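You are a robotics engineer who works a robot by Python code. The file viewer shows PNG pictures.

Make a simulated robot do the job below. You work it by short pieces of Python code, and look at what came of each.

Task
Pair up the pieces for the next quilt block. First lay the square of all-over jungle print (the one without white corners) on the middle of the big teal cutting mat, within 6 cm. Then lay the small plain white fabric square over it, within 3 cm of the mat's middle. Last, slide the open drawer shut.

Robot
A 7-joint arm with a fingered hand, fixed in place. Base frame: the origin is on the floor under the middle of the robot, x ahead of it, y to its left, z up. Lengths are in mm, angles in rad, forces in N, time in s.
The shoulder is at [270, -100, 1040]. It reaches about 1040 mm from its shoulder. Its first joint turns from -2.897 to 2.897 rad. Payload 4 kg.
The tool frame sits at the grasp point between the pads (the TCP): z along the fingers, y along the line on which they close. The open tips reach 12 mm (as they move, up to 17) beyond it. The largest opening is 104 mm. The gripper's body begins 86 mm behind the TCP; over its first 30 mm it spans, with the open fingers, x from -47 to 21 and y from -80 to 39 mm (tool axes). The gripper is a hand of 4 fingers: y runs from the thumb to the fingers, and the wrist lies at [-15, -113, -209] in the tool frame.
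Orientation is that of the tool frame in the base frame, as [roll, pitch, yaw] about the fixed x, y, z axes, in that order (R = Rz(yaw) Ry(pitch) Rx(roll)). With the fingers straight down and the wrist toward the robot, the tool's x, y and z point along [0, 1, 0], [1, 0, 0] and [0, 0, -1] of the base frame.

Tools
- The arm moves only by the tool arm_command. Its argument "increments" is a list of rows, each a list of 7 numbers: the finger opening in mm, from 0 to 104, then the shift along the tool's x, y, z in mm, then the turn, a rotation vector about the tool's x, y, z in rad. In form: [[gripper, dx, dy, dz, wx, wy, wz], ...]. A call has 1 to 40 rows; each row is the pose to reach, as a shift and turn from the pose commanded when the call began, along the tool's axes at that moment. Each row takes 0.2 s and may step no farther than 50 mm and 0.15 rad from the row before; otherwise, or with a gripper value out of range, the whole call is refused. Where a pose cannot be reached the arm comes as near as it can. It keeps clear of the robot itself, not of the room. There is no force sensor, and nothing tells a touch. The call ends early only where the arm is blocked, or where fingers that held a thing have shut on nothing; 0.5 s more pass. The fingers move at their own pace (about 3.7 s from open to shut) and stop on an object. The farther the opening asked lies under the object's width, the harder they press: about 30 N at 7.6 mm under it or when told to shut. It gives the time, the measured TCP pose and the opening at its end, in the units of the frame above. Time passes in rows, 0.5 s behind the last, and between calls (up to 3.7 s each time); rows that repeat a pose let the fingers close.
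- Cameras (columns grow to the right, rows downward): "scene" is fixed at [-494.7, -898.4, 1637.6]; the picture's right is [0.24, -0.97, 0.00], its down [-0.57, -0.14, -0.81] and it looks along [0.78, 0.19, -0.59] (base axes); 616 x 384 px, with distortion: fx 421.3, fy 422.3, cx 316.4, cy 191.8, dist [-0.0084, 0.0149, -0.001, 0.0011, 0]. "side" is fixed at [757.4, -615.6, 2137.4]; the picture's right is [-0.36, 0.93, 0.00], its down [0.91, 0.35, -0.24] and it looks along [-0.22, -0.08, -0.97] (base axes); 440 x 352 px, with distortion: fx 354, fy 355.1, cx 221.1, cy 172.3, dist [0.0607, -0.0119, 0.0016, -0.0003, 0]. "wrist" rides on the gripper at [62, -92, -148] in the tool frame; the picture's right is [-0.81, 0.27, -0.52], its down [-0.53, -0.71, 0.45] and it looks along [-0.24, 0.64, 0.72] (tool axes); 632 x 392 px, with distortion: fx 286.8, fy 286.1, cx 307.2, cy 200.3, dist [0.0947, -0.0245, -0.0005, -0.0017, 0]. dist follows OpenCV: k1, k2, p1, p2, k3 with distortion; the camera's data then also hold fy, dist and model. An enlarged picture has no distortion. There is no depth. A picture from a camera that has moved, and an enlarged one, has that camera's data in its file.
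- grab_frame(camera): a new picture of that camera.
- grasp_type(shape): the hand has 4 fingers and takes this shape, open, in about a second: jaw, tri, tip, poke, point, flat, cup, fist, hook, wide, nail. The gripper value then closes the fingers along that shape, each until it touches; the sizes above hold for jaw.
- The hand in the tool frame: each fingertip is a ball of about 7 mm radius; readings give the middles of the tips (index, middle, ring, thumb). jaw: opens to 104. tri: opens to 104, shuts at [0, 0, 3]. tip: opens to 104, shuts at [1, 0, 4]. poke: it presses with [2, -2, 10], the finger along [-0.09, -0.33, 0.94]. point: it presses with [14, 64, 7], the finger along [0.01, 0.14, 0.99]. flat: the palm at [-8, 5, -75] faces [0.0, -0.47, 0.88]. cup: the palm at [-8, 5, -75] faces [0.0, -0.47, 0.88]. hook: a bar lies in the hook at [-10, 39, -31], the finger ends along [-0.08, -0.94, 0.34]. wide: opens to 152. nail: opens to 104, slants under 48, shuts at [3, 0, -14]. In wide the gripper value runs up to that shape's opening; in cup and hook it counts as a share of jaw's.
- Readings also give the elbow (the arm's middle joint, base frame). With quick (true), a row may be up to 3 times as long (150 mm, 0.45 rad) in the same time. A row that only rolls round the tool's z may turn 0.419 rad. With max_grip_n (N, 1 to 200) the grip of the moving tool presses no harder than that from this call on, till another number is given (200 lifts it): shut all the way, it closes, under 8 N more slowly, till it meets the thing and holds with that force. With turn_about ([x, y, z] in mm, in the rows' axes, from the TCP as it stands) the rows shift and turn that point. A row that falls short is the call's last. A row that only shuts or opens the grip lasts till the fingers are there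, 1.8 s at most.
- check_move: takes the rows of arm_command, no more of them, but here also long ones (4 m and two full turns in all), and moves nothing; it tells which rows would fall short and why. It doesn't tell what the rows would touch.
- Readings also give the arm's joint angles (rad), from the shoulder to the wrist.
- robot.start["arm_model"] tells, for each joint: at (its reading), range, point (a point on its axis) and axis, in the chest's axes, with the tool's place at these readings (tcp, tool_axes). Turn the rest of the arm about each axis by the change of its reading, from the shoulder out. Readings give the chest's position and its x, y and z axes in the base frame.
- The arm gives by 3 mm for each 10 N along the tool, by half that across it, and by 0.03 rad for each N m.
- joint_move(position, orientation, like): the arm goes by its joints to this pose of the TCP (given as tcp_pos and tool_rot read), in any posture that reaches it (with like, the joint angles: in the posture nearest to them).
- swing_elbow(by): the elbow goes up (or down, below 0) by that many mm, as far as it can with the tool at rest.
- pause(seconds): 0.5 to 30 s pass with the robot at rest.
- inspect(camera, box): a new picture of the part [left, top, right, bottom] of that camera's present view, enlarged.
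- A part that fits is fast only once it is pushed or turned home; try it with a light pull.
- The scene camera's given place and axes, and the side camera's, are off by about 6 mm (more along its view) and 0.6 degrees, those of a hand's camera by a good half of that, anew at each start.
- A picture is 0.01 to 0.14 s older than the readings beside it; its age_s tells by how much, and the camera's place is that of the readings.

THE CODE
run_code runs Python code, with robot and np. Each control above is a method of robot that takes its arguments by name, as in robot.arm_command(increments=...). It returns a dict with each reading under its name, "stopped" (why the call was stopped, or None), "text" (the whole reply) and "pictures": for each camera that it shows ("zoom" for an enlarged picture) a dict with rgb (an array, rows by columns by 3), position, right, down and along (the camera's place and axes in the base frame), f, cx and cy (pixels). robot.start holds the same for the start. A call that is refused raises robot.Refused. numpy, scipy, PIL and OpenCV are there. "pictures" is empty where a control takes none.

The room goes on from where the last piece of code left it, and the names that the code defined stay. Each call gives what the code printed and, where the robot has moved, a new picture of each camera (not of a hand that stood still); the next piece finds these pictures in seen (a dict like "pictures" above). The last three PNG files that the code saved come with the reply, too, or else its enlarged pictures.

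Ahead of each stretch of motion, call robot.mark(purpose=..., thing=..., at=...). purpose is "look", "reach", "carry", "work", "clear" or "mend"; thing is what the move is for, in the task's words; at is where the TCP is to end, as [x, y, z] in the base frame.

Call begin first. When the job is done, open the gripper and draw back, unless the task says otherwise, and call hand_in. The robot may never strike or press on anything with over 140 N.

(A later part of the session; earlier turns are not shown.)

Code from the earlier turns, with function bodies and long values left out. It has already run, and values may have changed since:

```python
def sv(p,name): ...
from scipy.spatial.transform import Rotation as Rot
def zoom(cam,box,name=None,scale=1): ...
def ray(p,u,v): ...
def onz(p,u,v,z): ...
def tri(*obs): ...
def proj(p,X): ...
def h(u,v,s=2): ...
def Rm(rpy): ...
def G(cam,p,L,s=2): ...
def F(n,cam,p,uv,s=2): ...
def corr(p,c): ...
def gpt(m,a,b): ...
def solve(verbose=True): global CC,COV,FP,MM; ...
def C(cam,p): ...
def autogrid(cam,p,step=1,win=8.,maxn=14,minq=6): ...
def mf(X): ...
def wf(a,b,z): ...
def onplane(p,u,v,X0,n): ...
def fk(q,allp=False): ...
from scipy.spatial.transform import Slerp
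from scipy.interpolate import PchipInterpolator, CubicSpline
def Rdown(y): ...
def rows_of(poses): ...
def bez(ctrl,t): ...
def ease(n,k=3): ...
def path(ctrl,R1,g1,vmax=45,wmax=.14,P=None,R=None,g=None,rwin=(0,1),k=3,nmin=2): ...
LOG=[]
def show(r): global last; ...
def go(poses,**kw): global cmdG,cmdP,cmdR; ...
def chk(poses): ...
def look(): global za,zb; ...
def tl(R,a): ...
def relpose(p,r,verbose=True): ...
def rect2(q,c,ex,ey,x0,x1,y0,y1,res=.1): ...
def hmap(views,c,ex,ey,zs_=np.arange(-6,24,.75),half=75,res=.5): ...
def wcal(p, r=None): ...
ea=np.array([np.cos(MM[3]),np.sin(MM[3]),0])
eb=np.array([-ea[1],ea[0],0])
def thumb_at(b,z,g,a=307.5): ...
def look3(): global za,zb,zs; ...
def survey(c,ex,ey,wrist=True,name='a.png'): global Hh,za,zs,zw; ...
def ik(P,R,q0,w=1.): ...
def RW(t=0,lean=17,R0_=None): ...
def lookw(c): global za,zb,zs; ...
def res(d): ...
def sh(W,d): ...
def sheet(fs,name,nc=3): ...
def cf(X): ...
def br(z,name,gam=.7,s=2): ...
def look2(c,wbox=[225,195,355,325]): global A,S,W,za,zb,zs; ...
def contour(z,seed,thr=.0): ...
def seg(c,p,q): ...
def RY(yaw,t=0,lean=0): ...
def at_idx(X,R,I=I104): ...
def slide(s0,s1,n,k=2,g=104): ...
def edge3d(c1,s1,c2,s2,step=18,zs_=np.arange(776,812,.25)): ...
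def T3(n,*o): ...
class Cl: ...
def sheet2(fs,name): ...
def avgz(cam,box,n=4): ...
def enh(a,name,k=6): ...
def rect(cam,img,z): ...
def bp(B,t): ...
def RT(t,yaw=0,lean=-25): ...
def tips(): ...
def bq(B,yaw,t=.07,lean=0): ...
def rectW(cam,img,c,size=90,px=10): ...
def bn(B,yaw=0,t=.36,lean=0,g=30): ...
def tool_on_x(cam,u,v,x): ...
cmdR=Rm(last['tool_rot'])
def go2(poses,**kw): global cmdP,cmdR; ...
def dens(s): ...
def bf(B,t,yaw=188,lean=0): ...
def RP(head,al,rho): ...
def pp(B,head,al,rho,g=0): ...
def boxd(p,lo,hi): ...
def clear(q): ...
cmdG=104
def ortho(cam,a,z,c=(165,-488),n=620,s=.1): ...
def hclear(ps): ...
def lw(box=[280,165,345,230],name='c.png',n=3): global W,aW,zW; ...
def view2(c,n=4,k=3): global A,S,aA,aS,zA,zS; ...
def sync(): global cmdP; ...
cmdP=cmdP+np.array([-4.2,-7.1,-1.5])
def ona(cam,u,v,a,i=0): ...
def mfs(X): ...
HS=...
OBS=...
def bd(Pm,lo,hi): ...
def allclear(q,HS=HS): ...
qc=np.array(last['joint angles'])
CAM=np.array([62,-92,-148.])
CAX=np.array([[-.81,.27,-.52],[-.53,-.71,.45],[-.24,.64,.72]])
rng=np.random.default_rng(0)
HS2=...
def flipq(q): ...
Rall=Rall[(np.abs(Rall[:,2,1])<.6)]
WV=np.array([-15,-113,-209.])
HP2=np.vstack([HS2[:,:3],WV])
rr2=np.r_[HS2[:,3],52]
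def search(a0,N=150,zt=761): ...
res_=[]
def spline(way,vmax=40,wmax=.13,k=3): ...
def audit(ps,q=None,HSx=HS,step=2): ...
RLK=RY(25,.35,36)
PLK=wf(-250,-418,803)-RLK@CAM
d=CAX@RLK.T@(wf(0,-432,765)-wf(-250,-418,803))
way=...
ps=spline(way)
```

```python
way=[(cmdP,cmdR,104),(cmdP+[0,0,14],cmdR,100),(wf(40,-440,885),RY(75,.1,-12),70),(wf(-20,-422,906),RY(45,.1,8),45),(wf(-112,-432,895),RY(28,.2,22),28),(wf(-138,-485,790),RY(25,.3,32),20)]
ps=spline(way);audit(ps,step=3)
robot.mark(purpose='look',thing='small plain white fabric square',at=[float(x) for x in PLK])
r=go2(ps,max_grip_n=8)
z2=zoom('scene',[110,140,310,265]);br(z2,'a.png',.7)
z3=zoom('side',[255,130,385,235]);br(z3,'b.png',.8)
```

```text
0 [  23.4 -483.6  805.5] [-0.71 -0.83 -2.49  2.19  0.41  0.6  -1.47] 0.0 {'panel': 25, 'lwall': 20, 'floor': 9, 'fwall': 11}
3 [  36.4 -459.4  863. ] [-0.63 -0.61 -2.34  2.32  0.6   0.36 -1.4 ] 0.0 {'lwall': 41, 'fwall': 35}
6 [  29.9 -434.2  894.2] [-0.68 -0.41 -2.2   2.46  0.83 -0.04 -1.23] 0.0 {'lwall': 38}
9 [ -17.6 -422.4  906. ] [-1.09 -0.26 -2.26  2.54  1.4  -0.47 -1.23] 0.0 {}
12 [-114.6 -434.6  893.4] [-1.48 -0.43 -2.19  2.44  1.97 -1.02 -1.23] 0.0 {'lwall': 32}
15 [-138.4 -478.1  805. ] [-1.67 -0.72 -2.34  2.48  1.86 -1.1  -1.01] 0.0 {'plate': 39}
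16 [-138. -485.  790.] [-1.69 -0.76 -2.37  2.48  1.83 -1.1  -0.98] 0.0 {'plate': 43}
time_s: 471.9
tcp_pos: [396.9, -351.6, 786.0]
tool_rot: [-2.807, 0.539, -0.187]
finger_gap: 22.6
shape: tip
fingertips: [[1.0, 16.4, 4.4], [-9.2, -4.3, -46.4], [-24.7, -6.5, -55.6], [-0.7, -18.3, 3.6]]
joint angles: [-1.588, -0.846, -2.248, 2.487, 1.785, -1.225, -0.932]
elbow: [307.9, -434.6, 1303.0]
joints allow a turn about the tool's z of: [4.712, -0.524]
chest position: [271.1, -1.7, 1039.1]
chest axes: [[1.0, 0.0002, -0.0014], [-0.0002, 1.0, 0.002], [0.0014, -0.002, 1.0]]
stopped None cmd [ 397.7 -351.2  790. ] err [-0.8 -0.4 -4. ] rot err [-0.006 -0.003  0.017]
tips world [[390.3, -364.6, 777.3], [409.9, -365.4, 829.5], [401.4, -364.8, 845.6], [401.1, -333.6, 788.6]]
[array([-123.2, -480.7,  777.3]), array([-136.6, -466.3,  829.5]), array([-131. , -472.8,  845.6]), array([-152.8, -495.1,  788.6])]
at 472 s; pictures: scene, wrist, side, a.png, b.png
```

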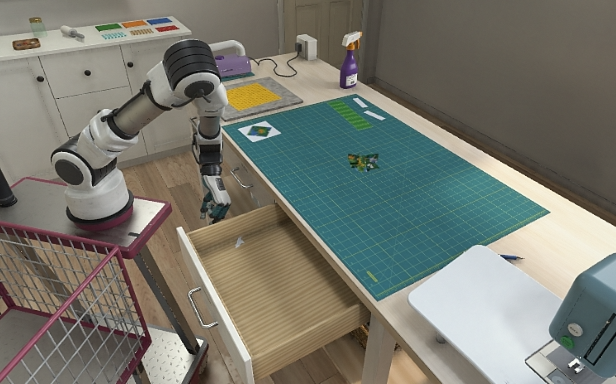

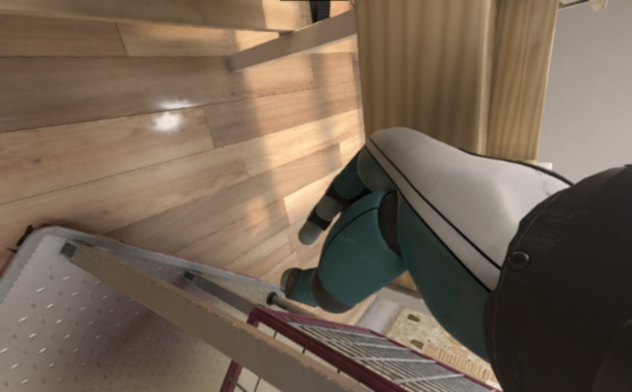

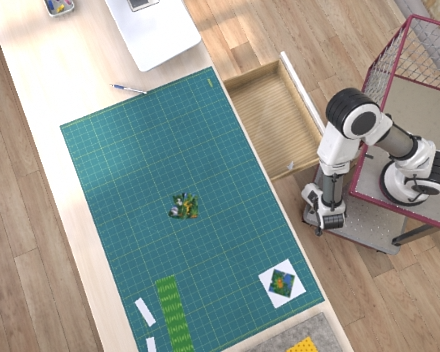

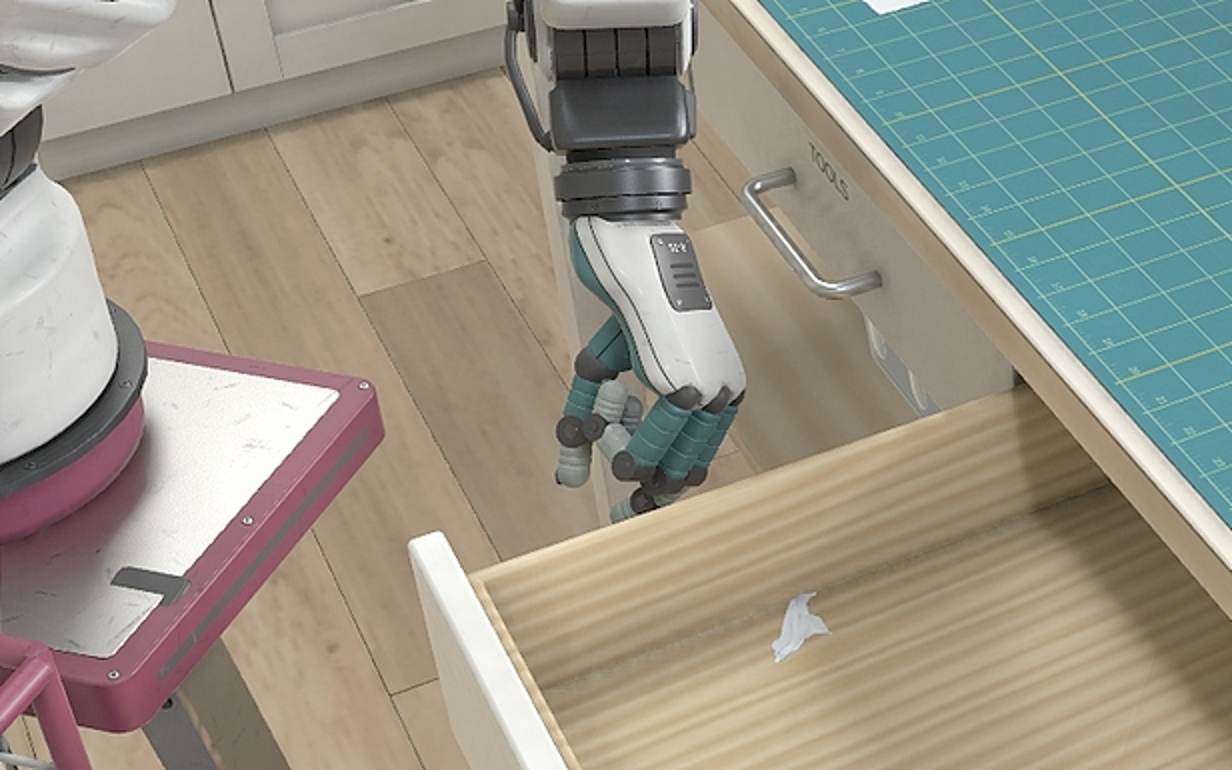

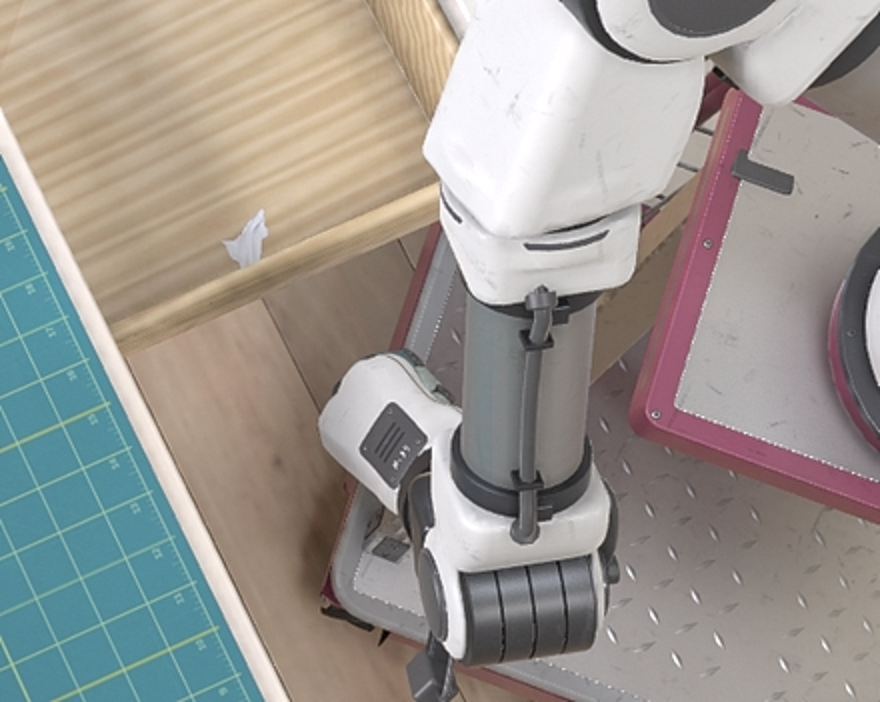

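```python
import inspect as _i
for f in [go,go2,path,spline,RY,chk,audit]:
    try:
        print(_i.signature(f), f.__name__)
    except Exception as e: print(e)
print(cmdP, mf(cmdP), cmdG)
print(mf(PLK))
r=robot.grab_frame(camera='wrist')
from PIL import Image
Image.fromarray(r['pictures']['wrist']['rgb']).resize((1264,784)).save('w0.png')
r=robot.grab_frame(camera='scene')
Image.fromarray(r['pictures']['scene']['rgb']).resize((1232,768)).save('s0.png')
r=robot.grab_frame(camera='side')
Image.fromarray(r['pictures']['side']['rgb']).resize((880,704)).save('d0.png')
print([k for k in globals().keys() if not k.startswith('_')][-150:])
```

```text
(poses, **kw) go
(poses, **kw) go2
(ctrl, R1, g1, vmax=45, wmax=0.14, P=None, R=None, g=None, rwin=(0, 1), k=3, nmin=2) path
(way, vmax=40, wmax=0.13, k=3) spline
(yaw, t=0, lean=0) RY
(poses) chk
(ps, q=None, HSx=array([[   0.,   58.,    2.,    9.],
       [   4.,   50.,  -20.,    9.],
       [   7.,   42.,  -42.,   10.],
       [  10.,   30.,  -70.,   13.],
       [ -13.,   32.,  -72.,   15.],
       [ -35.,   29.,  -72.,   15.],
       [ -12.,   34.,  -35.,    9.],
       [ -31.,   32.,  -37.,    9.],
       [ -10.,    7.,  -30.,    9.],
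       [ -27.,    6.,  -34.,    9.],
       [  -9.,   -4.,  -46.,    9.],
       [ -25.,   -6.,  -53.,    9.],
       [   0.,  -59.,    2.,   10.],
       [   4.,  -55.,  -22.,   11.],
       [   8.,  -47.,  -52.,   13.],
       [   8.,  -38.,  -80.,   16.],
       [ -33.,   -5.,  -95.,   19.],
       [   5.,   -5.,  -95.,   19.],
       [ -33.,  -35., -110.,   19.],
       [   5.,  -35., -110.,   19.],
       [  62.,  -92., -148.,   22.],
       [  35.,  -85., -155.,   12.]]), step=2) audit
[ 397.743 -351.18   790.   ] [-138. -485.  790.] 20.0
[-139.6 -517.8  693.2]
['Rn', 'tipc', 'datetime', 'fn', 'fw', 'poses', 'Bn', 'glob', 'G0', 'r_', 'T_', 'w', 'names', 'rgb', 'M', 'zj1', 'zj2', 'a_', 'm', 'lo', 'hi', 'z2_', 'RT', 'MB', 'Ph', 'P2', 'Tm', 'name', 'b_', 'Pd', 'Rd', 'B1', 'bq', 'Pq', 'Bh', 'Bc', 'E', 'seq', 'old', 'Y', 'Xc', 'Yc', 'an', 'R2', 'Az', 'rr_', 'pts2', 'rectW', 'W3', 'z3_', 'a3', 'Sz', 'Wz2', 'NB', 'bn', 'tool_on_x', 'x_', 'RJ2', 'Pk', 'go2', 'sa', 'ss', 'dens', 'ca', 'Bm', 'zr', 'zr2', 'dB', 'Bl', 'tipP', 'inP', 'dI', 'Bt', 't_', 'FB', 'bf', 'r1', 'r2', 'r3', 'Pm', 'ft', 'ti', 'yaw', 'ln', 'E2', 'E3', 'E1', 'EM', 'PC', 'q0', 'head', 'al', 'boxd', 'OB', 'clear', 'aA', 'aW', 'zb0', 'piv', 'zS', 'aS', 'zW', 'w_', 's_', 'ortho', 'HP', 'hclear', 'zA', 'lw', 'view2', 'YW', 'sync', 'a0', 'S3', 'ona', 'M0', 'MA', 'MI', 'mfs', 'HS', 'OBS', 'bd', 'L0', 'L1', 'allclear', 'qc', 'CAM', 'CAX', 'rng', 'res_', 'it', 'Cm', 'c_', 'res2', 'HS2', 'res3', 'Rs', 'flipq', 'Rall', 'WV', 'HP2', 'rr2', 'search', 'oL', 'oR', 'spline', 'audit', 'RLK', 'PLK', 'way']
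at 472 s; pictures: w0.png, s0.png, d0.png
```

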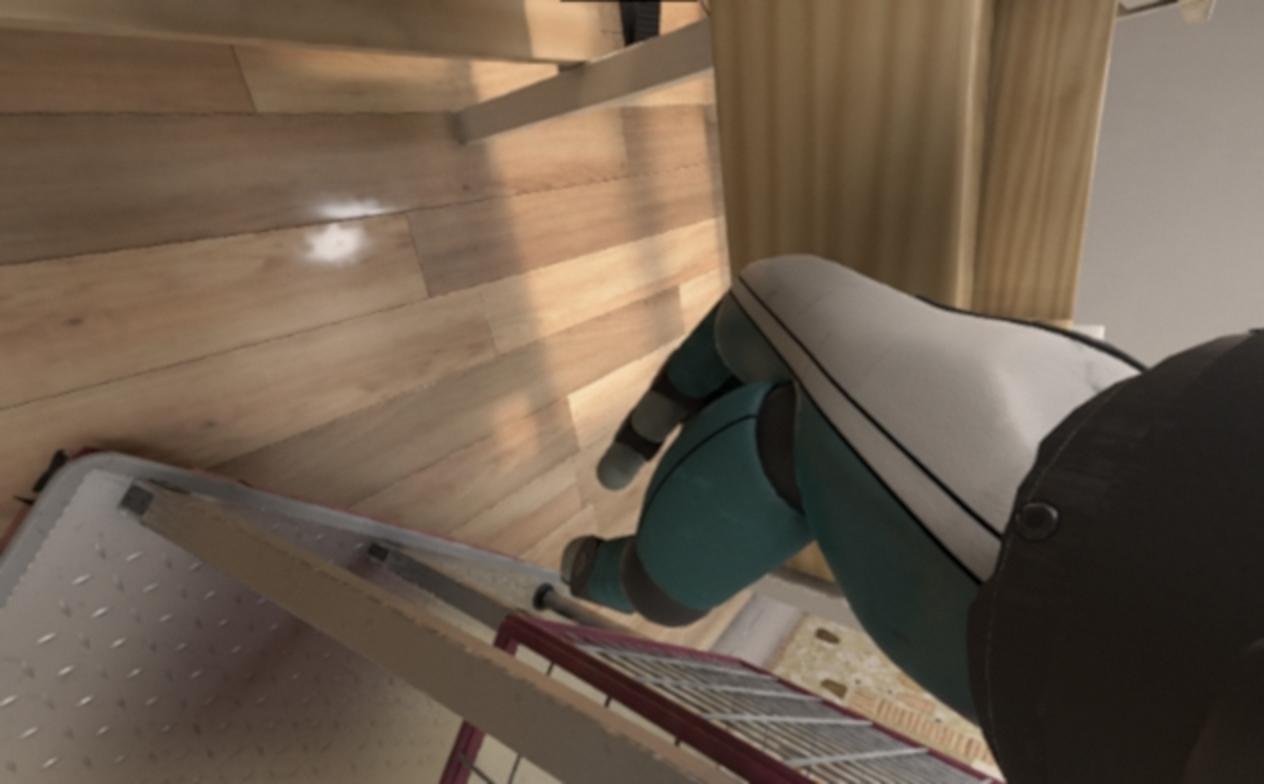

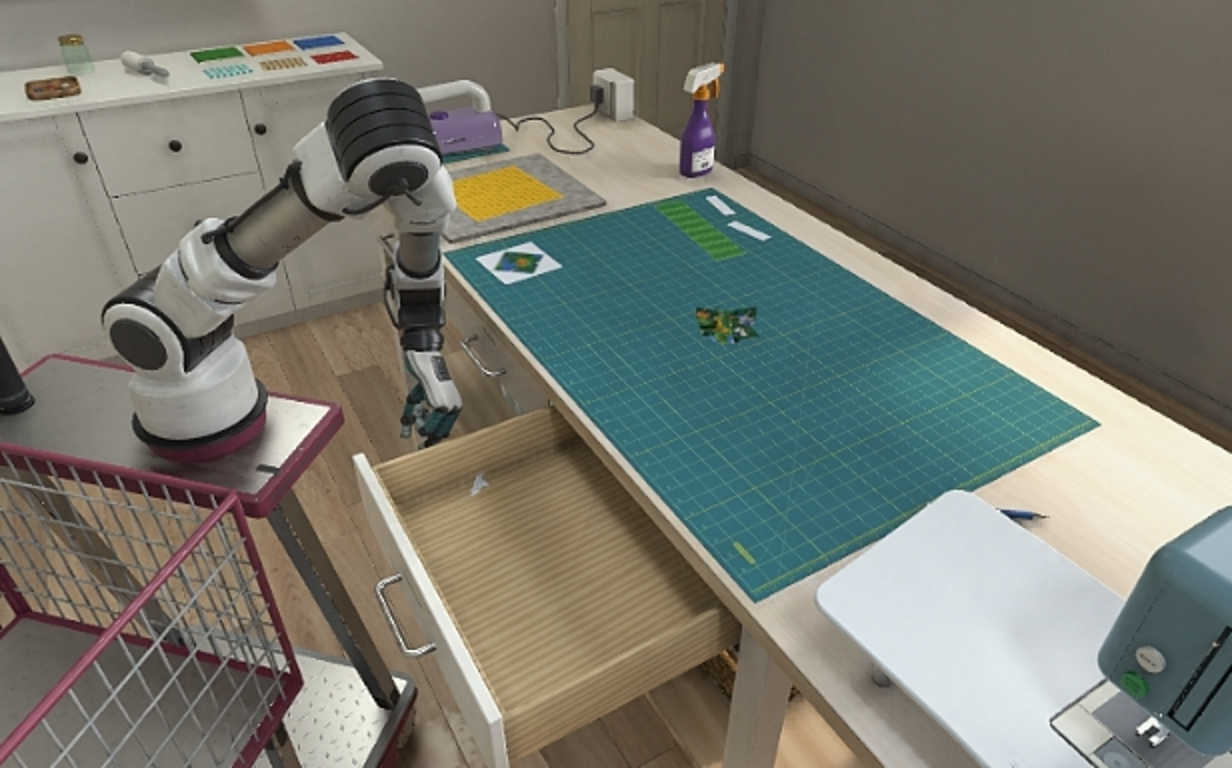

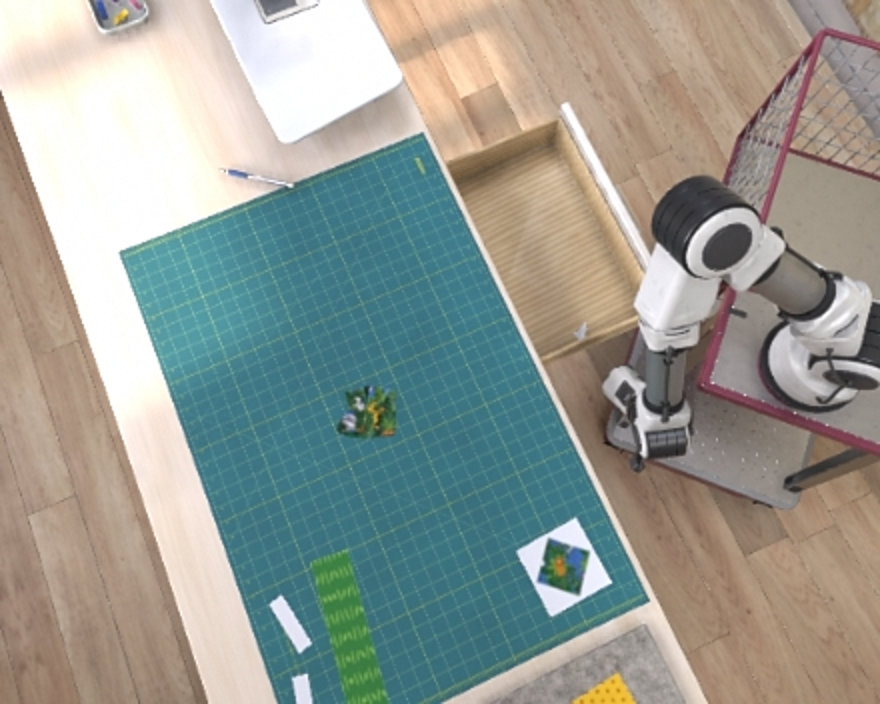

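```python
ps=spline([(PLK,RLK,20)],vmax=25)
print(len(ps))
print(audit(ps))
print(chk(ps))
```

```text
Traceback (most recent call last):
  File "code237", line 1, in <module>
    ps=spline([(PLK,RLK,20)],vmax=25)
  File "code234", line 4, in spline
    f=PchipInterpolator(s,Ps);sl_=Slerp(s,Rr)
ValueError: `x` must contain at least 2 elements.
at 472 s; pictures: none, as the robot has not moved
```

```python
print(way[0][0], type(way[0][1]), way[0][2])
ps=spline([(cmdP,cmdR,cmdG),(PLK,RLK,20)],vmax=25)
print(len(ps))
print(audit(ps))
print(chk(ps))
```

```text
[ 284.246 -465.983  793.05 ] <class 'numpy.ndarray'> 104
6
0 [-138.1 -487.7  781.9] [-1.59 -0.87 -2.26  2.49  1.77 -1.22 -0.93] 0.0 {}
2 [-138.8 -501.4  741.6] [-1.64 -0.98 -2.34  2.48  1.68 -1.22 -0.87] 0.0 {}
4 [-139.5 -515.1  701.3] [-1.67 -1.09 -2.42  2.46  1.59 -1.22 -0.81] 0.0 {}
5 [-139.6 -517.8  693.2] [-1.68 -1.11 -2.43  2.46  1.58 -1.22 -0.8 ] 0.0 {}
[-1.679 -1.115 -2.432  2.458  1.575 -1.22  -0.802]
6 every row is in reach
fingertips at the last pose, as now bent (base frame): [[370.0, -343.0, 681.0], [392.0, -347.0, 733.0], [384.0, -346.0, 750.0], [381.0, -312.0, 694.0]]
{'stopped': None, 'text': 'every row is in reach\nfingertips at the last pose, as now bent (base frame): [[370.0, -343.0, 681.0], [392.0, -347.0, 733.0], [384.0, -346.0, 750.0], [381.0, -312.0, 694.0]]', 'every row is in reach': '', 'fingertips at the last pose, as now bent (base frame)': [[370.0, -343.0, 681.0], [392.0, -347.0, 733.0], [384.0, -346.0, 750.0], [381.0, -312.0, 694.0]], 'pictures': {}}
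at 472 s; pictures: scene, wrist, side
```

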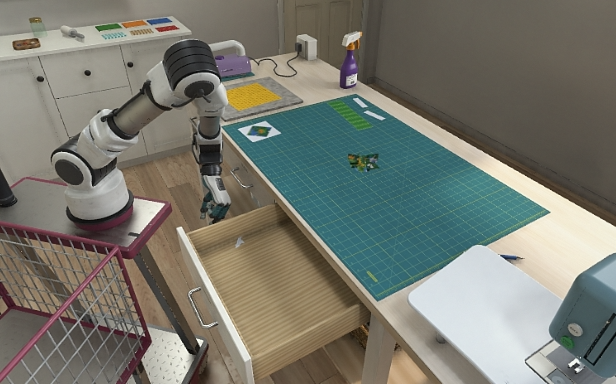

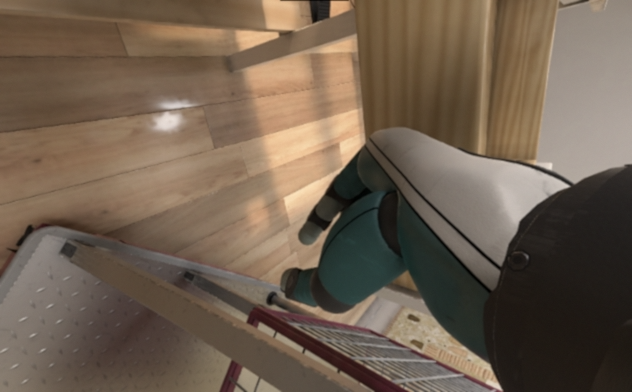

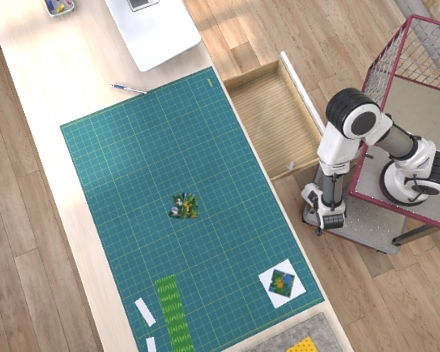

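```python
robot.mark(purpose='look',thing='small plain white fabric square',at=[float(x) for x in PLK])
r=go(ps)
print(last['stopped'])
z=robot.inspect(camera='wrist',box=[400,0,632,190])
Image.fromarray(z['pictures']['zoom']['rgb']).save('z0.png')
r=robot.grab_frame(camera='wrist')
Image.fromarray(r['pictures']['wrist']['rgb']).resize((1264,784)).save('w0.png')
```

```text
time_s: 473.6
tcp_pos: [376.2, -329.3, 691.6]
tool_rot: [-2.735, 0.59, -0.129]
finger_gap: 22.6
shape: tip
fingertips: [[1.0, 16.4, 4.4], [-9.2, -4.3, -46.4], [-24.7, -6.5, -55.6], [-0.7, -18.3, 3.6]]
joint angles: [-1.599, -1.185, -2.351, 2.457, 1.548, -1.34, -0.784]
elbow: [312.2, -502.3, 1173.6]
joints allow a turn about the tool's z of: [4.538, -1.571]
chest position: [271.1, -1.9, 1039.1]
chest axes: [[1.0, 0.0, -0.0014], [0.0, 1.0, 0.0021], [0.0014, -0.0021, 1.0]]
stopped None cmd [ 375.7 -326.8  693.2] err [ 0.5 -2.5 -1.6] rot err [-0.006  0.002  0.018]
tips world [[369.5, -341.9, 682.3], [391.2, -345.8, 733.5], [383.4, -346.4, 749.9], [380.1, -311.4, 695.3]]
None
at 474 s; pictures: scene, wrist, side, z0.png, w0.png
```

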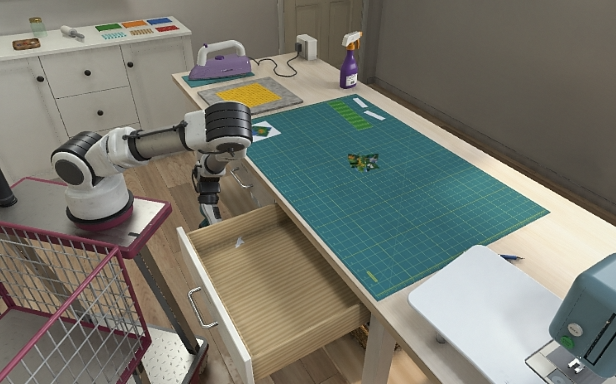

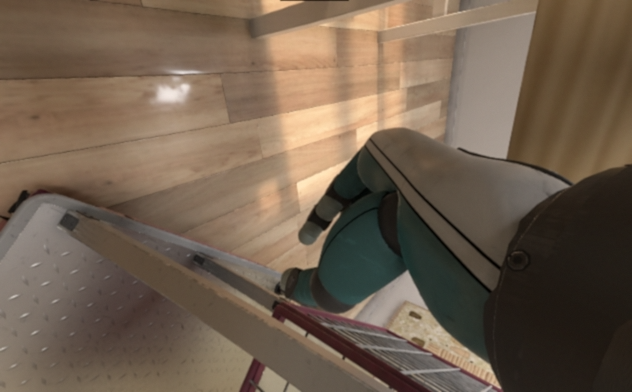

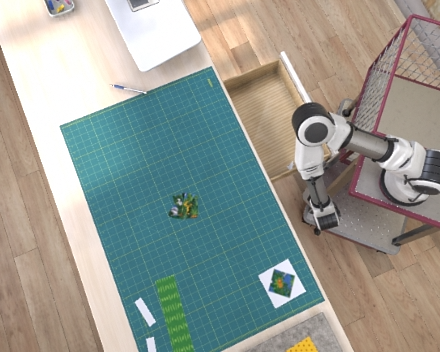

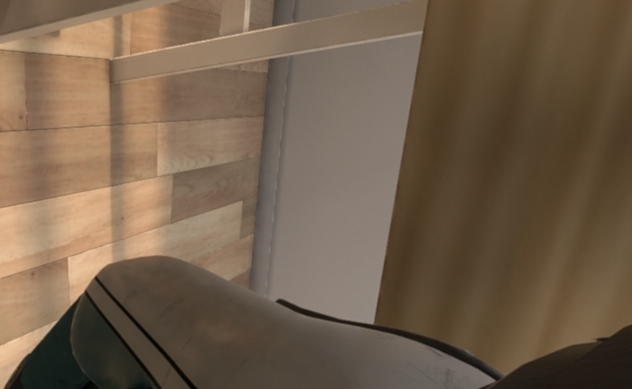

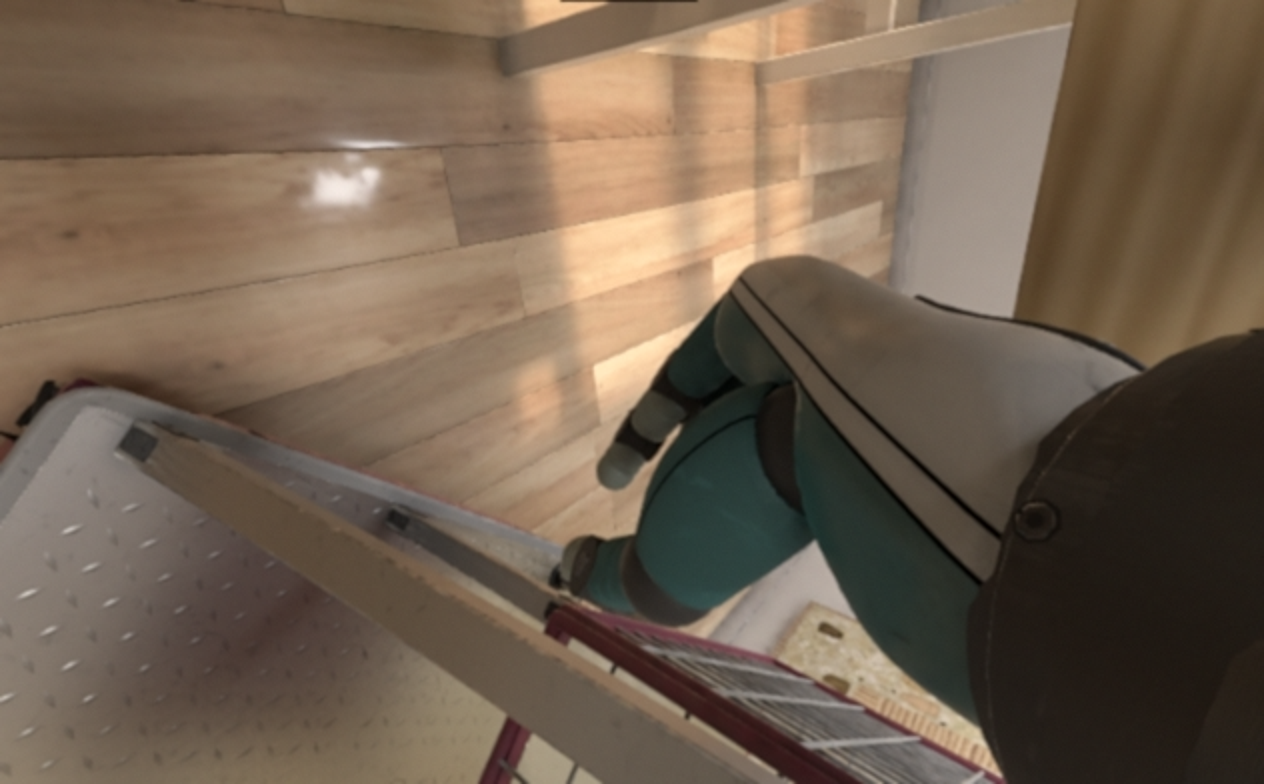

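```python
import glob
from scipy.spatial.transform import Rotation as Rot
for i,(P_,R_,g_,d_) in enumerate(LOG):
    try:
        Rm=Rot.from_euler('xyz',d_['tool_rot']).as_matrix(); Pm_=np.array(d_['tcp_pos'])
        ft=np.array(d_['fingertips']); W_=ft@Rm.T+Pm_
        m_=mf(P_)
        print(i,round(d_['time_s']),d_['shape'],'cmd',np.round(m_).astype(int),'g',round(g_),round(d_['finger_gap']),'lean',round(np.degrees(np.arcsin(R_[2,0]))),'t',round(R_[2,1],2),'tipz',np.round(W_[:,2],1),'dz',round(Pm_[2]-P_[2],1))
    except Exception as ex: print(i,ex)
```

```text
463  797] g 0 0 lean 0 t 0.0 tipz [812.9 852.5 860.7 813.4] dz 1.2
56 174 nail cmd [ 278 -485  780] g 36 37 lean 0 t -0.2 tipz [789.2 827.9 837.3 801.2] dz 1.4
57 175 nail cmd [ 266 -482  779] g 36 36 lean 0 t -0.2 tipz [788.3 826.9 836.2 800.2] dz 1.2
58 176 nail cmd [ 254 -478  787] g 36 36 lean 0 t -0.2 tipz [796.3 834.6 844.  807.9] dz 0.4
59 180 nail cmd [ 243 -473  787] g 104 96 lean 0 t -0.07 tipz [787.7 838.7 847.9 792.8] dz 4.3
60 185 nail cmd [ 281 -481  787] g 104 99 lean 0 t -0.08 tipz [788.  840.4 849.6 794.8] dz 6.5
61 186 nail cmd [ 258 -474  789] g 104 104 lean 0 t -0.08 tipz [786.  838.5 847.7 793.2] dz 2.1
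62 188 nail cmd [ 236 -466  801] g 104 97 lean 0 t -0.08 tipz [793.9 848.8 858.  804.4] dz 0.4
63 191 nail cmd [ 238 -463  843] g 104 100 lean 0 t -0.83 tipz [796.7 873.3 880.1 891.9] dz 0.9
64 193 nail cmd [ 234 -466  789] g 104 104 lean 0 t -0.07 tipz [787.  839.2 848.5 793.7] dz 3.3
65 197 nail cmd [ 180 -445  839] g 104 104 lean 0 t -0.77 tipz [791.9 872.7 880.1 883.7] dz 0.6
66 199 nail cmd [ 219 -451  842] g 104 104 lean 23 t -0.37 tipz [819.2 881.3 882.7 863.3] dz 1.2
67 200 tri cmd [ 219 -451  842] g 104 99 lean 23 t -0.37 tipz [821.9 816.8 882.7 863.3] dz 1.2
68 204 tri cmd [ 219 -451  814] g 14 14 lean 23 t -0.37 tipz [809.  803.2 852.5 816.9] dz 0.0
69 206 tri cmd [ 172 -444  821] g 14 14 lean 0 t -0.07 tipz [816.1 817.8 876.1 819.1] dz 0.6
70 207 tip cmd [ 172 -444  821] g 104 103 lean 0 t -0.07 tipz [814.  866.3 876.  823.4] dz 0.4
71 211 tip cmd [ 310 -466  793] g 104 91 lean 0 t -0.07 tipz [789.9 843.6 850.9 797.9] dz 3.4
72 222 tip cmd [ 329 -420  799] g 104 99 lean 0 t -0.07 tipz [792.6 845.8 853.1 800.8] dz -0.7
73 224 tip cmd [ 348 -420  788] g 104 99 lean 0 t -0.08 tipz [788.1 840.5 847.9 795.1] dz 4.5
74 226 tip cmd [ 352 -420  799] g 104 99 lean 16 t -0.08 tipz [792.7 843.6 846.5 803.2] dz 1.0
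75 229 tip cmd [ 343 -426  783] g 104 104 lean 0 t -0.11 tipz [788.5 840.6 847.8 795. ] dz 10.6
76 230 tip cmd [ 358 -425  783] g 104 97 lean 0 t -0.11 tipz [786.8 839.8 847.  793.5] dz 9.6
77 233 tip cmd [ 297 -482  806] g 104 100 lean 0 t -0.19 tipz [793.2 854.8 862.2 815.9] dz 1.2
78 238 tip cmd [ 214 -467  829] g 104 103 lean 0 t -0.61 tipz [790.8 868.4 875.4 862.1] dz -1.1
79 240 tip cmd [ 226 -468  812] g 104 97 lean 0 t -0.41 tipz [788.8 859.1 866.6 834.7] dz 1.5
80 242 tip cmd [ 265 -468  820] g 104 104 lean 0 t -0.32 tipz [799.4 867.  874.5 838.7] dz 0.3
81 243 nail cmd [ 265 -468  820] g 104 104 lean 0 t -0.32 tipz [799.5 867.2 874.7 838.8] dz 0.4
82 246 nail cmd [ 321 -469  789] g 30 30 lean 0 t -0.35 tipz [795.5 836.2 843.7 812.4] dz 0.9
83 248 nail cmd [ 301 -468  780] g 30 31 lean 0 t -0.35 tipz [790.5 830.8 838.3 806.7] dz 4.9
84 249 nail cmd [ 302 -468  789] g 30 30 lean 0 t -0.35 tipz [794.6 835.  842.4 811.2] dz 0.5
85 253 nail cmd [ 308 -464  814] g 30 31 lean 0 t -0.0 tipz [828.8 861.9 869.1 829.5] dz 0.6
86 254 jaw cmd [ 308 -464  814] g 104 93 lean 0 t -0.0 tipz [810.8 811.5 812.3 812.2] dz 0.6
87 259 jaw cmd [ 308 -464  792] g 26 28 lean 0 t 0.0 tipz [791.  790.3 794.4 791.9] dz 2.5
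88 260 jaw cmd [ 308 -464  787] g 0 27 lean 0 t 0.01 tipz [790.2 789.6 794.6 791.5] dz 7.4
89 261 jaw cmd [ 308 -463  788] g 0 26 lean 0 t 0.01 tipz [789.7 789.5 793.8 789.7] dz 5.0
90 262 jaw cmd [ 308 -463  790] g 0 24 lean 0 t 0.01 tipz [789.8 790.3 794.  790.1] dz 3.7
91 267 jaw cmd [ 122 -518  820] g 26 27 lean 3 t -0.03 tipz [816.9 816.7 819.6 818.3] dz 1.2
92 268 tip cmd [ 122 -518  820] g 104 98 lean 3 t -0.03 tipz [817.  862.8 871.8 820.7] dz 0.9
93 270 tip cmd [ 181 -507  793] g 104 98 lean 5 t -0.07 tipz [788.7 841.2 848.4 797.7] dz 1.9
94 272 tip cmd [ 256 -543  787] g 104 104 lean 5 t -0.1 tipz [788.7 838.9 846.  794.9] dz 6.0
95 274 tip cmd [ 325 -552  808] g 104 91 lean 36 t -0.1 tipz [798.  839.8 837.6 811.8] dz -1.3
96 291 tip cmd [ 293 -531  818] g 104 99 lean 0 t -0.58 tipz [789.4 864.8 873.7 854.7] dz 5.1
97 294 tip cmd [ 296 -512  783] g 104 97 lean 0 t -0.11 tipz [787.1 840.  848.5 795.3] dz 9.8
98 306 tip cmd [ 175 -492  813] g 104 104 lean 0 t -0.09 tipz [804.3 858.2 866.8 815. ] dz -1.4
99 307 wide cmd [ 175 -492  813] g 152 151 lean 0 t -0.09 tipz [817.8 816.6 817.9 833.5] dz -1.6
100 308 flat cmd [ 175 -492  813] g 104 96 lean 0 t -0.09 tipz [825.2 819.9 824.3 852.3] dz -1.6
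101 310 flat cmd [ 232 -490  786] g 104 0 lean 0 t -0.37 tipz [789.  786.4 788.6 819.1] dz 6.9
102 313 flat cmd [ 255 -487  874] g 104 96 lean 0 t -0.76 tipz [817.2 806.9 815.4 862.2] dz 0.0
103 315 flat cmd [ 177 -500  822] g 104 96 lean 0 t 0.02 tipz [846.  840.6 845.8 869. ] dz -2.4
104 316 tip cmd [ 177 -500  822] g 104 100 lean 0 t 0.02 tipz [819.  861.8 868.7 814.1] dz -2.3
105 321 tip cmd [ 177 -500  798] g 20 21 lean 0 t 0.02 tipz [794.  845.5 854.  794.1] dz 0.4
106 322 tip cmd [ 302 -500  792] g 13 13 lean 0 t 0.02 tipz [790.4 846.9 854.4 791.3] dz 0.3
107 324 tip cmd [ 302 -500  808] g 0 0 lean 0 t 0.02 tipz [802.7 855.  861.2 803. ] dz -1.4
108 326 tip cmd [  58 -488  791] g 0 0 lean 0 t 0.02 tipz [790.9 853.  860.9 790.5] dz 3.3
109 331 tip cmd [  62 -488  806] g 0 0 lean 0 t 0.02 tipz [802.  856.3 864.5 803.5] dz 0.4
110 333 tip cmd [  82 -486  793] g 22 23 lean 0 t 0.02 tipz [790.8 841.  850.3 791.4] dz 1.1
111 335 tip cmd [  82 -486  793] g 13 12 lean 0 t 0.02 tipz [789.6 841.1 849.2 791.4] dz 1.3
112 338 tip cmd [  82 -486  792] g 0 0 lean 0 t 0.04 tipz [790.  849.4 858.3 790.1] dz 2.0
113 340 tip cmd [  66 -482  812] g 0 0 lean 0 t 0.04 tipz [807.6 865.6 872.2 809.4] dz 0.7
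114 342 tip cmd [  86 -484  790] g 25 28 lean 0 t 0.04 tipz [792.2 842.1 851.1 793.2] dz 5.2
115 345 tip cmd [ 106 -466  791] g 25 25 lean 0 t 0.04 tipz [791.6 841.8 850.7 791. ] dz 4.4
116 349 tip cmd [ 191 -444  802] g 25 26 lean -12 t -0.1 tipz [797.  850.5 863.3 802.4] dz 0.7
117 350 flat cmd [ 191 -444  802] g 104 96 lean -12 t -0.1 tipz [811.8 810.6 819.9 832.7] dz 0.8
118 351 flat cmd [ 191 -444  785] g 104 96 lean -12 t -0.1 tipz [796.7 795.4 805.  816.6] dz -0.3
119 353 flat cmd [ 366 -440  764] g 104 96 lean -13 t -0.1 tipz [787.9 790.5 797.3 804.8] dz 7.7
120 355 flat cmd [ 129 -440  765] g 104 0 lean -13 t -0.1 tipz [802.  796.8 813.8 819.8] dz 18.9
121 359 flat cmd [ 255 -470  835] g 104 0 lean 0 t 0.0 tipz [859.7 855.6 860.5 881.6] dz 0.7
122 360 tip cmd [ 255 -470  835] g 104 92 lean 0 t 0.0 tipz [833.4 881.  887.2 831.8] dz 0.6
123 374 tip cmd [ 100 -493  802] g 104 90 lean 0 t -0.08 tipz [796.5 848.5 857.8 804.7] dz -0.1
124 392 tip cmd [ 192 -439  792] g 104 91 lean 0 t -0.08 tipz [789.3 842.1 851.2 798.7] dz 3.5
125 397 tip cmd [ 350 -430  792] g 104 90 lean 6 t -0.07 tipz [787.7 840.3 847.7 798.1] dz 3.7
126 402 tip cmd [ 372 -429  791] g 104 90 lean 8 t -0.07 tipz [789.9 841.9 848.8 800.4] dz 5.8
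127 406 tip cmd [ 308 -426  806] g 104 97 lean 0 t -0.07 tipz [800.8 854.3 863.4 811.2] dz 2.3
128 413 tip cmd [  44 -421  792] g 104 96 lean 0 t -0.07 tipz [787.4 840.2 849.2 796.7] dz 1.8
129 419 tip cmd [  79 -458  793] g 104 90 lean 0 t -0.07 tipz [788.9 841.8 851.1 796.9] dz 2.4
130 427 tip cmd [  20 -483  792] g 104 91 lean 5 t -0.07 tipz [788.  838.3 846.5 794.3] dz -0.1
131 432 tip cmd [  37 -492  788] g 104 98 lean -8 t -0.13 tipz [786.4 839.2 850.8 796.1] dz 3.7
132 435 tip cmd [  64 -490  788] g 104 96 lean 0 t -0.13 tipz [787.1 841.7 851.4 800.2] dz 7.0
133 436 tip cmd [  51 -490  787] g 104 91 lean 0 t -0.12 tipz [787.4 840.6 850.2 798. ] dz 6.4
134 440 tip cmd [  51 -489  804] g 104 91 lean 5 t -0.1 tipz [794.6 850.9 859.  810.3] dz 1.4
135 445 tip cmd [  51 -489  804] g 104 91 lean 5 t -0.1 tipz [797.6 851.4 859.6 810.9] dz 1.9
136 453 tip cmd [  24 -485  791] g 104 90 lean 0 t -0.08 tipz [787.8 839.7 849.3 796. ] dz 1.9
137 458 tip cmd [  23 -484  793] g 104 88 lean 32 t -0.08 tipz [787.8 829.2 829.2 797.3] dz 1.0
138 472 tip cmd [-138 -485  790] g 20 23 lean -30 t -0.3 tipz [777.3 829.5 845.6 788.6] dz -4.0
139 474 tip cmd [-140 -518  693] g 20 23 lean -34 t -0.34 tipz [682.3 733.5 749.9 695.3] dz -1.6
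at 474 s; pictures: none, as the robot has not moved
```

```python
import os
fl=sorted(glob.glob('pics/*'),key=os.path.getmtime);print(len(fl),fl[:10],fl[-10:])
z=robot.inspect(camera='scene',box=[200,218,280,268])
Image.fromarray(z['pictures']['zoom']['rgb']).save('z0.png')
print(robot.start['text'][:3000])
```

```text
2172 ['pics/669_zoom.json', 'pics/893_side.png', 'pics/011_zoom.png', 'pics/115_wrist.png', 'pics/106_zoom.png', 'pics/898_wrist.json', 'pics/001_scene.png', 'pics/122_zoom.png', 'pics/366_zoom.png', 'pics/458_zoom.json'] ['pics/911_side.png', 'pics/640_zoom.png', 'pics/545_zoom.json', 'pics/466_wrist.png', 'pics/542_zoom.png', 'pics/636_scene.png', 'pics/070_wrist.png', 'pics/503_side.png', 'pics/564_zoom.json', 'pics/123_zoom.png']
time_s: 0.0
tcp_pos: [406.9, -345.7, 1103.9]
tool_rot: [3.141, -0.001, 1.57]
finger_gap: 103.6
shape: jaw
fingertips: [[5.9, 57.8, 2.3], [-11.2, 59.0, 3.5], [-27.5, 59.3, -0.1], [-0.5, -59.1, 1.8]]
joint angles: [-0.035, -0.796, -0.901, 2.37, -0.175, 0.857, -0.754]
elbow: [-15.8, -141.8, 1354.7]
chest position: [270.1, -1.8, 1039.2]
chest axes: [[1.0, -0.0002, -0.001], [0.0002, 1.0, 0.0013], [0.001, -0.0013, 1.0]]
at 474 s; pictures: z0.png
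```

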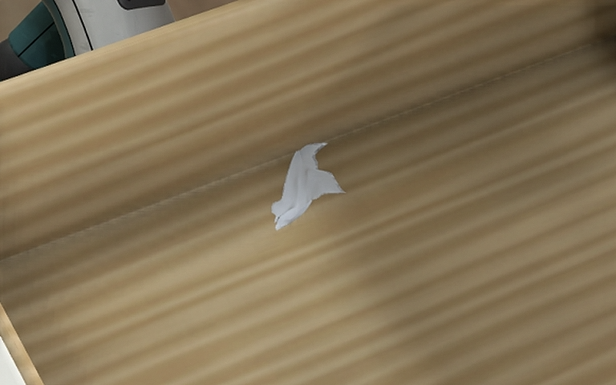

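```python
for i,(P_,R_,g_,d_) in enumerate(LOG[:56]):
    try:
        Rm=Rot.from_euler('xyz',d_['tool_rot']).as_matrix(); Pm_=np.array(d_['tcp_pos'])
        ft=np.array(d_['fingertips']); W_=ft@Rm.T+Pm_
        m_=mf(P_)
        print(i,round(d_['time_s']),d_['shape'],'cmd',np.round(m_).astype(int),'g',round(g_),round(d_['finger_gap']),'lean',round(np.degrees(np.arcsin(R_[2,0]))),'t',round(R_[2,1],2),'tipz',np.round(W_[:,2],1),'dz',round(Pm_[2]-P_[2],1))
    except Exception as ex: print(i,ex)
```

```text
0 1 tip cmd [-148 -482 1104] g 104 103 lean 0 t 0.0 tipz [1101.  1147.6 1153.2 1102.4] dz 0.2
1 6 tip cmd [ 352 -202  960] g 36 34 lean 0 t 0.0 tipz [ 959.4 1009.7 1018.4  958.4] dz 2.6
2 7 tip cmd [ 356 -200  923] g 36 37 lean 0 t 0.0 tipz [925.1 975.4 984.  925.6] dz 5.8
3 10 tip cmd [ 356 -200  923] g 0 0 lean 0 t -0.05 tipz [924.3 977.8 985.7 926.1] dz 6.8
4 13 tip cmd [ 356 -200  950] g 0 0 lean 0 t -0.05 tipz [ 951.9 1007.5 1019.   954.3] dz 1.4
5 14 jaw cmd [ 356 -200  950] g 104 96 lean 0 t -0.05 tipz [944.3 943.9 945.9 952.4] dz 1.1
6 17 jaw cmd [ 340 -210  933] g 44 43 lean 0 t 0.0 tipz [930.2 930.3 934.8 931.4] dz 1.8
7 19 jaw cmd [ 340 -210  923] g 28 25 lean 0 t 0.04 tipz [923.3 924.2 927.2 924.5] dz 3.9
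8 22 jaw cmd [ 340 -210  923] g 0 0 lean 0 t 0.05 tipz [922.6 923.  927.1 924.8] dz 4.6
9 23 jaw cmd [ 340 -210  955] g 0 0 lean 0 t 0.05 tipz [952.5 954.5 957.5 953.8] dz 2.5
10 26 jaw cmd [ 345 -213  935] g 32 32 lean 0 t 0.01 tipz [932.3 932.6 936.4 934.7] dz 1.9
11 28 jaw cmd [ 345 -213  925] g 47 50 lean 0 t 0.03 tipz [926.1 927.  930.1 925.4] dz 4.4
12 29 jaw cmd [ 342 -208  923] g 59 61 lean 0 t -0.01 tipz [921.9 922.2 926.2 923.6] dz 3.2
13 31 jaw cmd [ 342 -208  955] g 45 44 lean 0 t 0.0 tipz [952.7 951.9 955.4 953.5] dz 1.1
14 35 tip cmd [ 362 -208  942] g 22 22 lean 0 t 0.0 tipz [940.3 991.4 999.4 942.3] dz 2.2
15 37 tip cmd [ 363 -207  929] g 14 13 lean 0 t 0.02 tipz [925.7 976.4 984.3 926.5] dz 1.1
16 38 tip cmd [ 363 -207  929] g 0 0 lean 0 t 0.02 tipz [925.5 976.3 984.2 925.4] dz 1.0
17 40 tip cmd [ 363 -207  947] g 0 0 lean 0 t 0.02 tipz [ 944.2  998.6 1007.4  945.9] dz 2.5
18 43 tip cmd [ 326 -262  926] g 0 0 lean 0 t 0.03 tipz [922.3 982.9 990.8 923.7] dz 1.3
19 45 tip cmd [ 326 -301  926] g 0 0 lean 0 t 0.03 tipz [923.5 984.1 992.  926. ] dz 2.5
20 51 tip cmd [ 326 -314  924] g 0 0 lean 0 t 0.03 tipz [922.4 982.7 989.1 922.3] dz 2.4
21 53 tip cmd [ 306 -332  925] g 40 39 lean 0 t 0.71 tipz [941.8 956.1 959.4 903.9] dz 0.6
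22 56 tip cmd [ 308 -308  934] g 18 23 lean 0 t 0.71 tipz [947.2 968.9 971.4 924. ] dz 3.1
23 57 tip cmd [ 308 -311  928] g 0 7 lean 0 t 0.71 tipz [933.6 965.3 969.3 923.7] dz 1.8
24 59 tip cmd [ 308 -339  928] g 0 3 lean 0 t 0.71 tipz [931.5 969.5 973.3 923.1] dz 1.0
25 61 tip cmd [ 308 -371  950] g 0 3 lean 0 t 0.71 tipz [953.3 991.3 995.1 944.9] dz 1.8
26 69 tip cmd [   0   95 1075] g 0 3 lean 0 t 0.57 tipz [1077.1 1122.8 1127.8 1070.5] dz 1.2
27 72 tip cmd [  0  10 992] g 0 3 lean 0 t 0.57 tipz [ 994.9 1040.6 1045.6  988.2] dz 2.0
28 81 tip cmd [ 10 -60 935] g 0 3 lean 0 t 0.57 tipz [938.3 984.1 989.1 931.7] dz 2.4
29 88 tip cmd [  5 -70 975] g 24 22 lean 0 t 0.2 tipz [ 975.6 1020.6 1029.2  969.1] dz 0.9
30 92 tip cmd [ 18  -3 971] g 24 22 lean 0 t 0.0 tipz [ 965.6 1016.1 1025.2  966.8] dz -1.4
31 93 tip cmd [ 18  -3 925] g 24 22 lean 0 t 0.0 tipz [924.4 974.9 984.  925.6] dz 3.6
32 94 tip cmd [ 18  -3 925] g 32 35 lean 0 t 0.0 tipz [924.5 974.  983.9 924.1] dz 2.9
33 98 tip cmd [ 30  13 975] g 32 33 lean 0 t 0.0 tipz [ 971.6 1021.5 1030.1  971. ] dz 0.1
34 103 tip cmd [ 165 -402  818] g 28 26 lean -17 t -0.06 tipz [813.8 865.6 878.7 815.8] dz 0.7
35 104 tip cmd [ 165 -402  796] g 28 31 lean -17 t -0.06 tipz [789.8 842.7 855.8 793.8] dz -0.2
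36 106 tip cmd [ 165 -472  795] g 28 30 lean -17 t -0.06 tipz [790.6 843.5 856.6 794.5] dz 1.4
37 109 tip cmd [ 165 -414  792] g 28 31 lean -17 t -0.06 tipz [792.5 844.2 857.3 795.1] dz 4.6
38 111 tip cmd [ 194 -416  800] g 38 38 lean 0 t -0.0 tipz [797.4 848.1 856.7 798.3] dz 2.0
39 113 tip cmd [ 194 -416  790] g 31 30 lean 0 t 0.0 tipz [791.1 842.8 851.1 791.1] dz 4.9
40 114 tip cmd [ 179 -416  793] g 28 29 lean 0 t 0.0 tipz [790.6 841.5 849.4 791. ] dz 0.9
41 116 tip cmd [ 179 -416  793] g 21 24 lean 0 t 0.0 tipz [790.2 844.5 852.  790.5] dz 1.6
42 116 tip cmd [ 179 -416  793] g 12 19 lean 0 t 0.0 tipz [789.3 848.  854.7 790.8] dz 0.3
43 118 tip cmd [ 179 -416  792] g 0 10 lean 0 t 0.02 tipz [789.3 850.3 858.2 790.8] dz -0.5
44 120 tip cmd [ 179 -416  810] g 0 0 lean 0 t 0.02 tipz [800.7 852.6 861.4 801.7] dz -5.3
45 124 tip cmd [ 130 -401  793] g 104 98 lean 0 t -0.06 tipz [789.2 841.1 849.4 796.6] dz 1.2
46 126 tip cmd [ 130 -425  793] g 104 90 lean -3 t -0.06 tipz [787.6 841.4 850.7 796.5] dz 1.4
47 135 tip cmd [ 164 -497  793] g 104 91 lean -6 t -0.06 tipz [787.8 842.8 852.8 797.3] dz 2.6
48 141 tip cmd [ 160 -517  790] g 104 90 lean -6 t -0.04 tipz [788.1 841.1 850.9 794. ] dz 3.1
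49 152 tip cmd [ 295 -502  792] g 104 62 lean -4 t -0.06 tipz [788.8 843.3 852.7 797.7] dz 4.5
50 157 tip cmd [ 218 -460  809] g 104 93 lean 0 t -0.06 tipz [802.3 854.8 863.2 810.6] dz -0.9
51 162 nail cmd [ 218 -460  809] g 104 93 lean 0 t -0.06 tipz [802.4 854.7 863.1 810.5] dz -1.0
52 166 nail cmd [ 258 -463  798] g 28 28 lean 0 t -0.0 tipz [809.9 844.  852.2 812.5] dz -0.8
53 167 nail cmd [ 258 -463  777] g 28 28 lean 0 t 0.0 tipz [788.7 822.8 831.  791.3] dz -1.3
54 170 nail cmd [ 258 -463  775] g 0 0 lean 0 t 0.0 tipz [790.4 828.1 836.1 790.7] dz 0.5
55 172 nail cmd [ 258 -463  797] g 0 0 lean 0 t 0.0 tipz [812.9 852.5 860.7 813.4] dz 1.2
at 474 s; pictures: none, as the robot has not moved
```

```python
z=robot.inspect(camera='wrist',box=[230,205,400,311])
Image.fromarray(z['pictures']['zoom']['rgb']).resize((1264,784)).save('z0.png')
im=z['pictures']['zoom']['rgb'].astype(float)
Image.fromarray(np.clip((im/255)**0.6*300,0,255).astype('uint8')).resize((1264,784)).save('z0.png')
```

```text
at 474 s; pictures: z0.png
```

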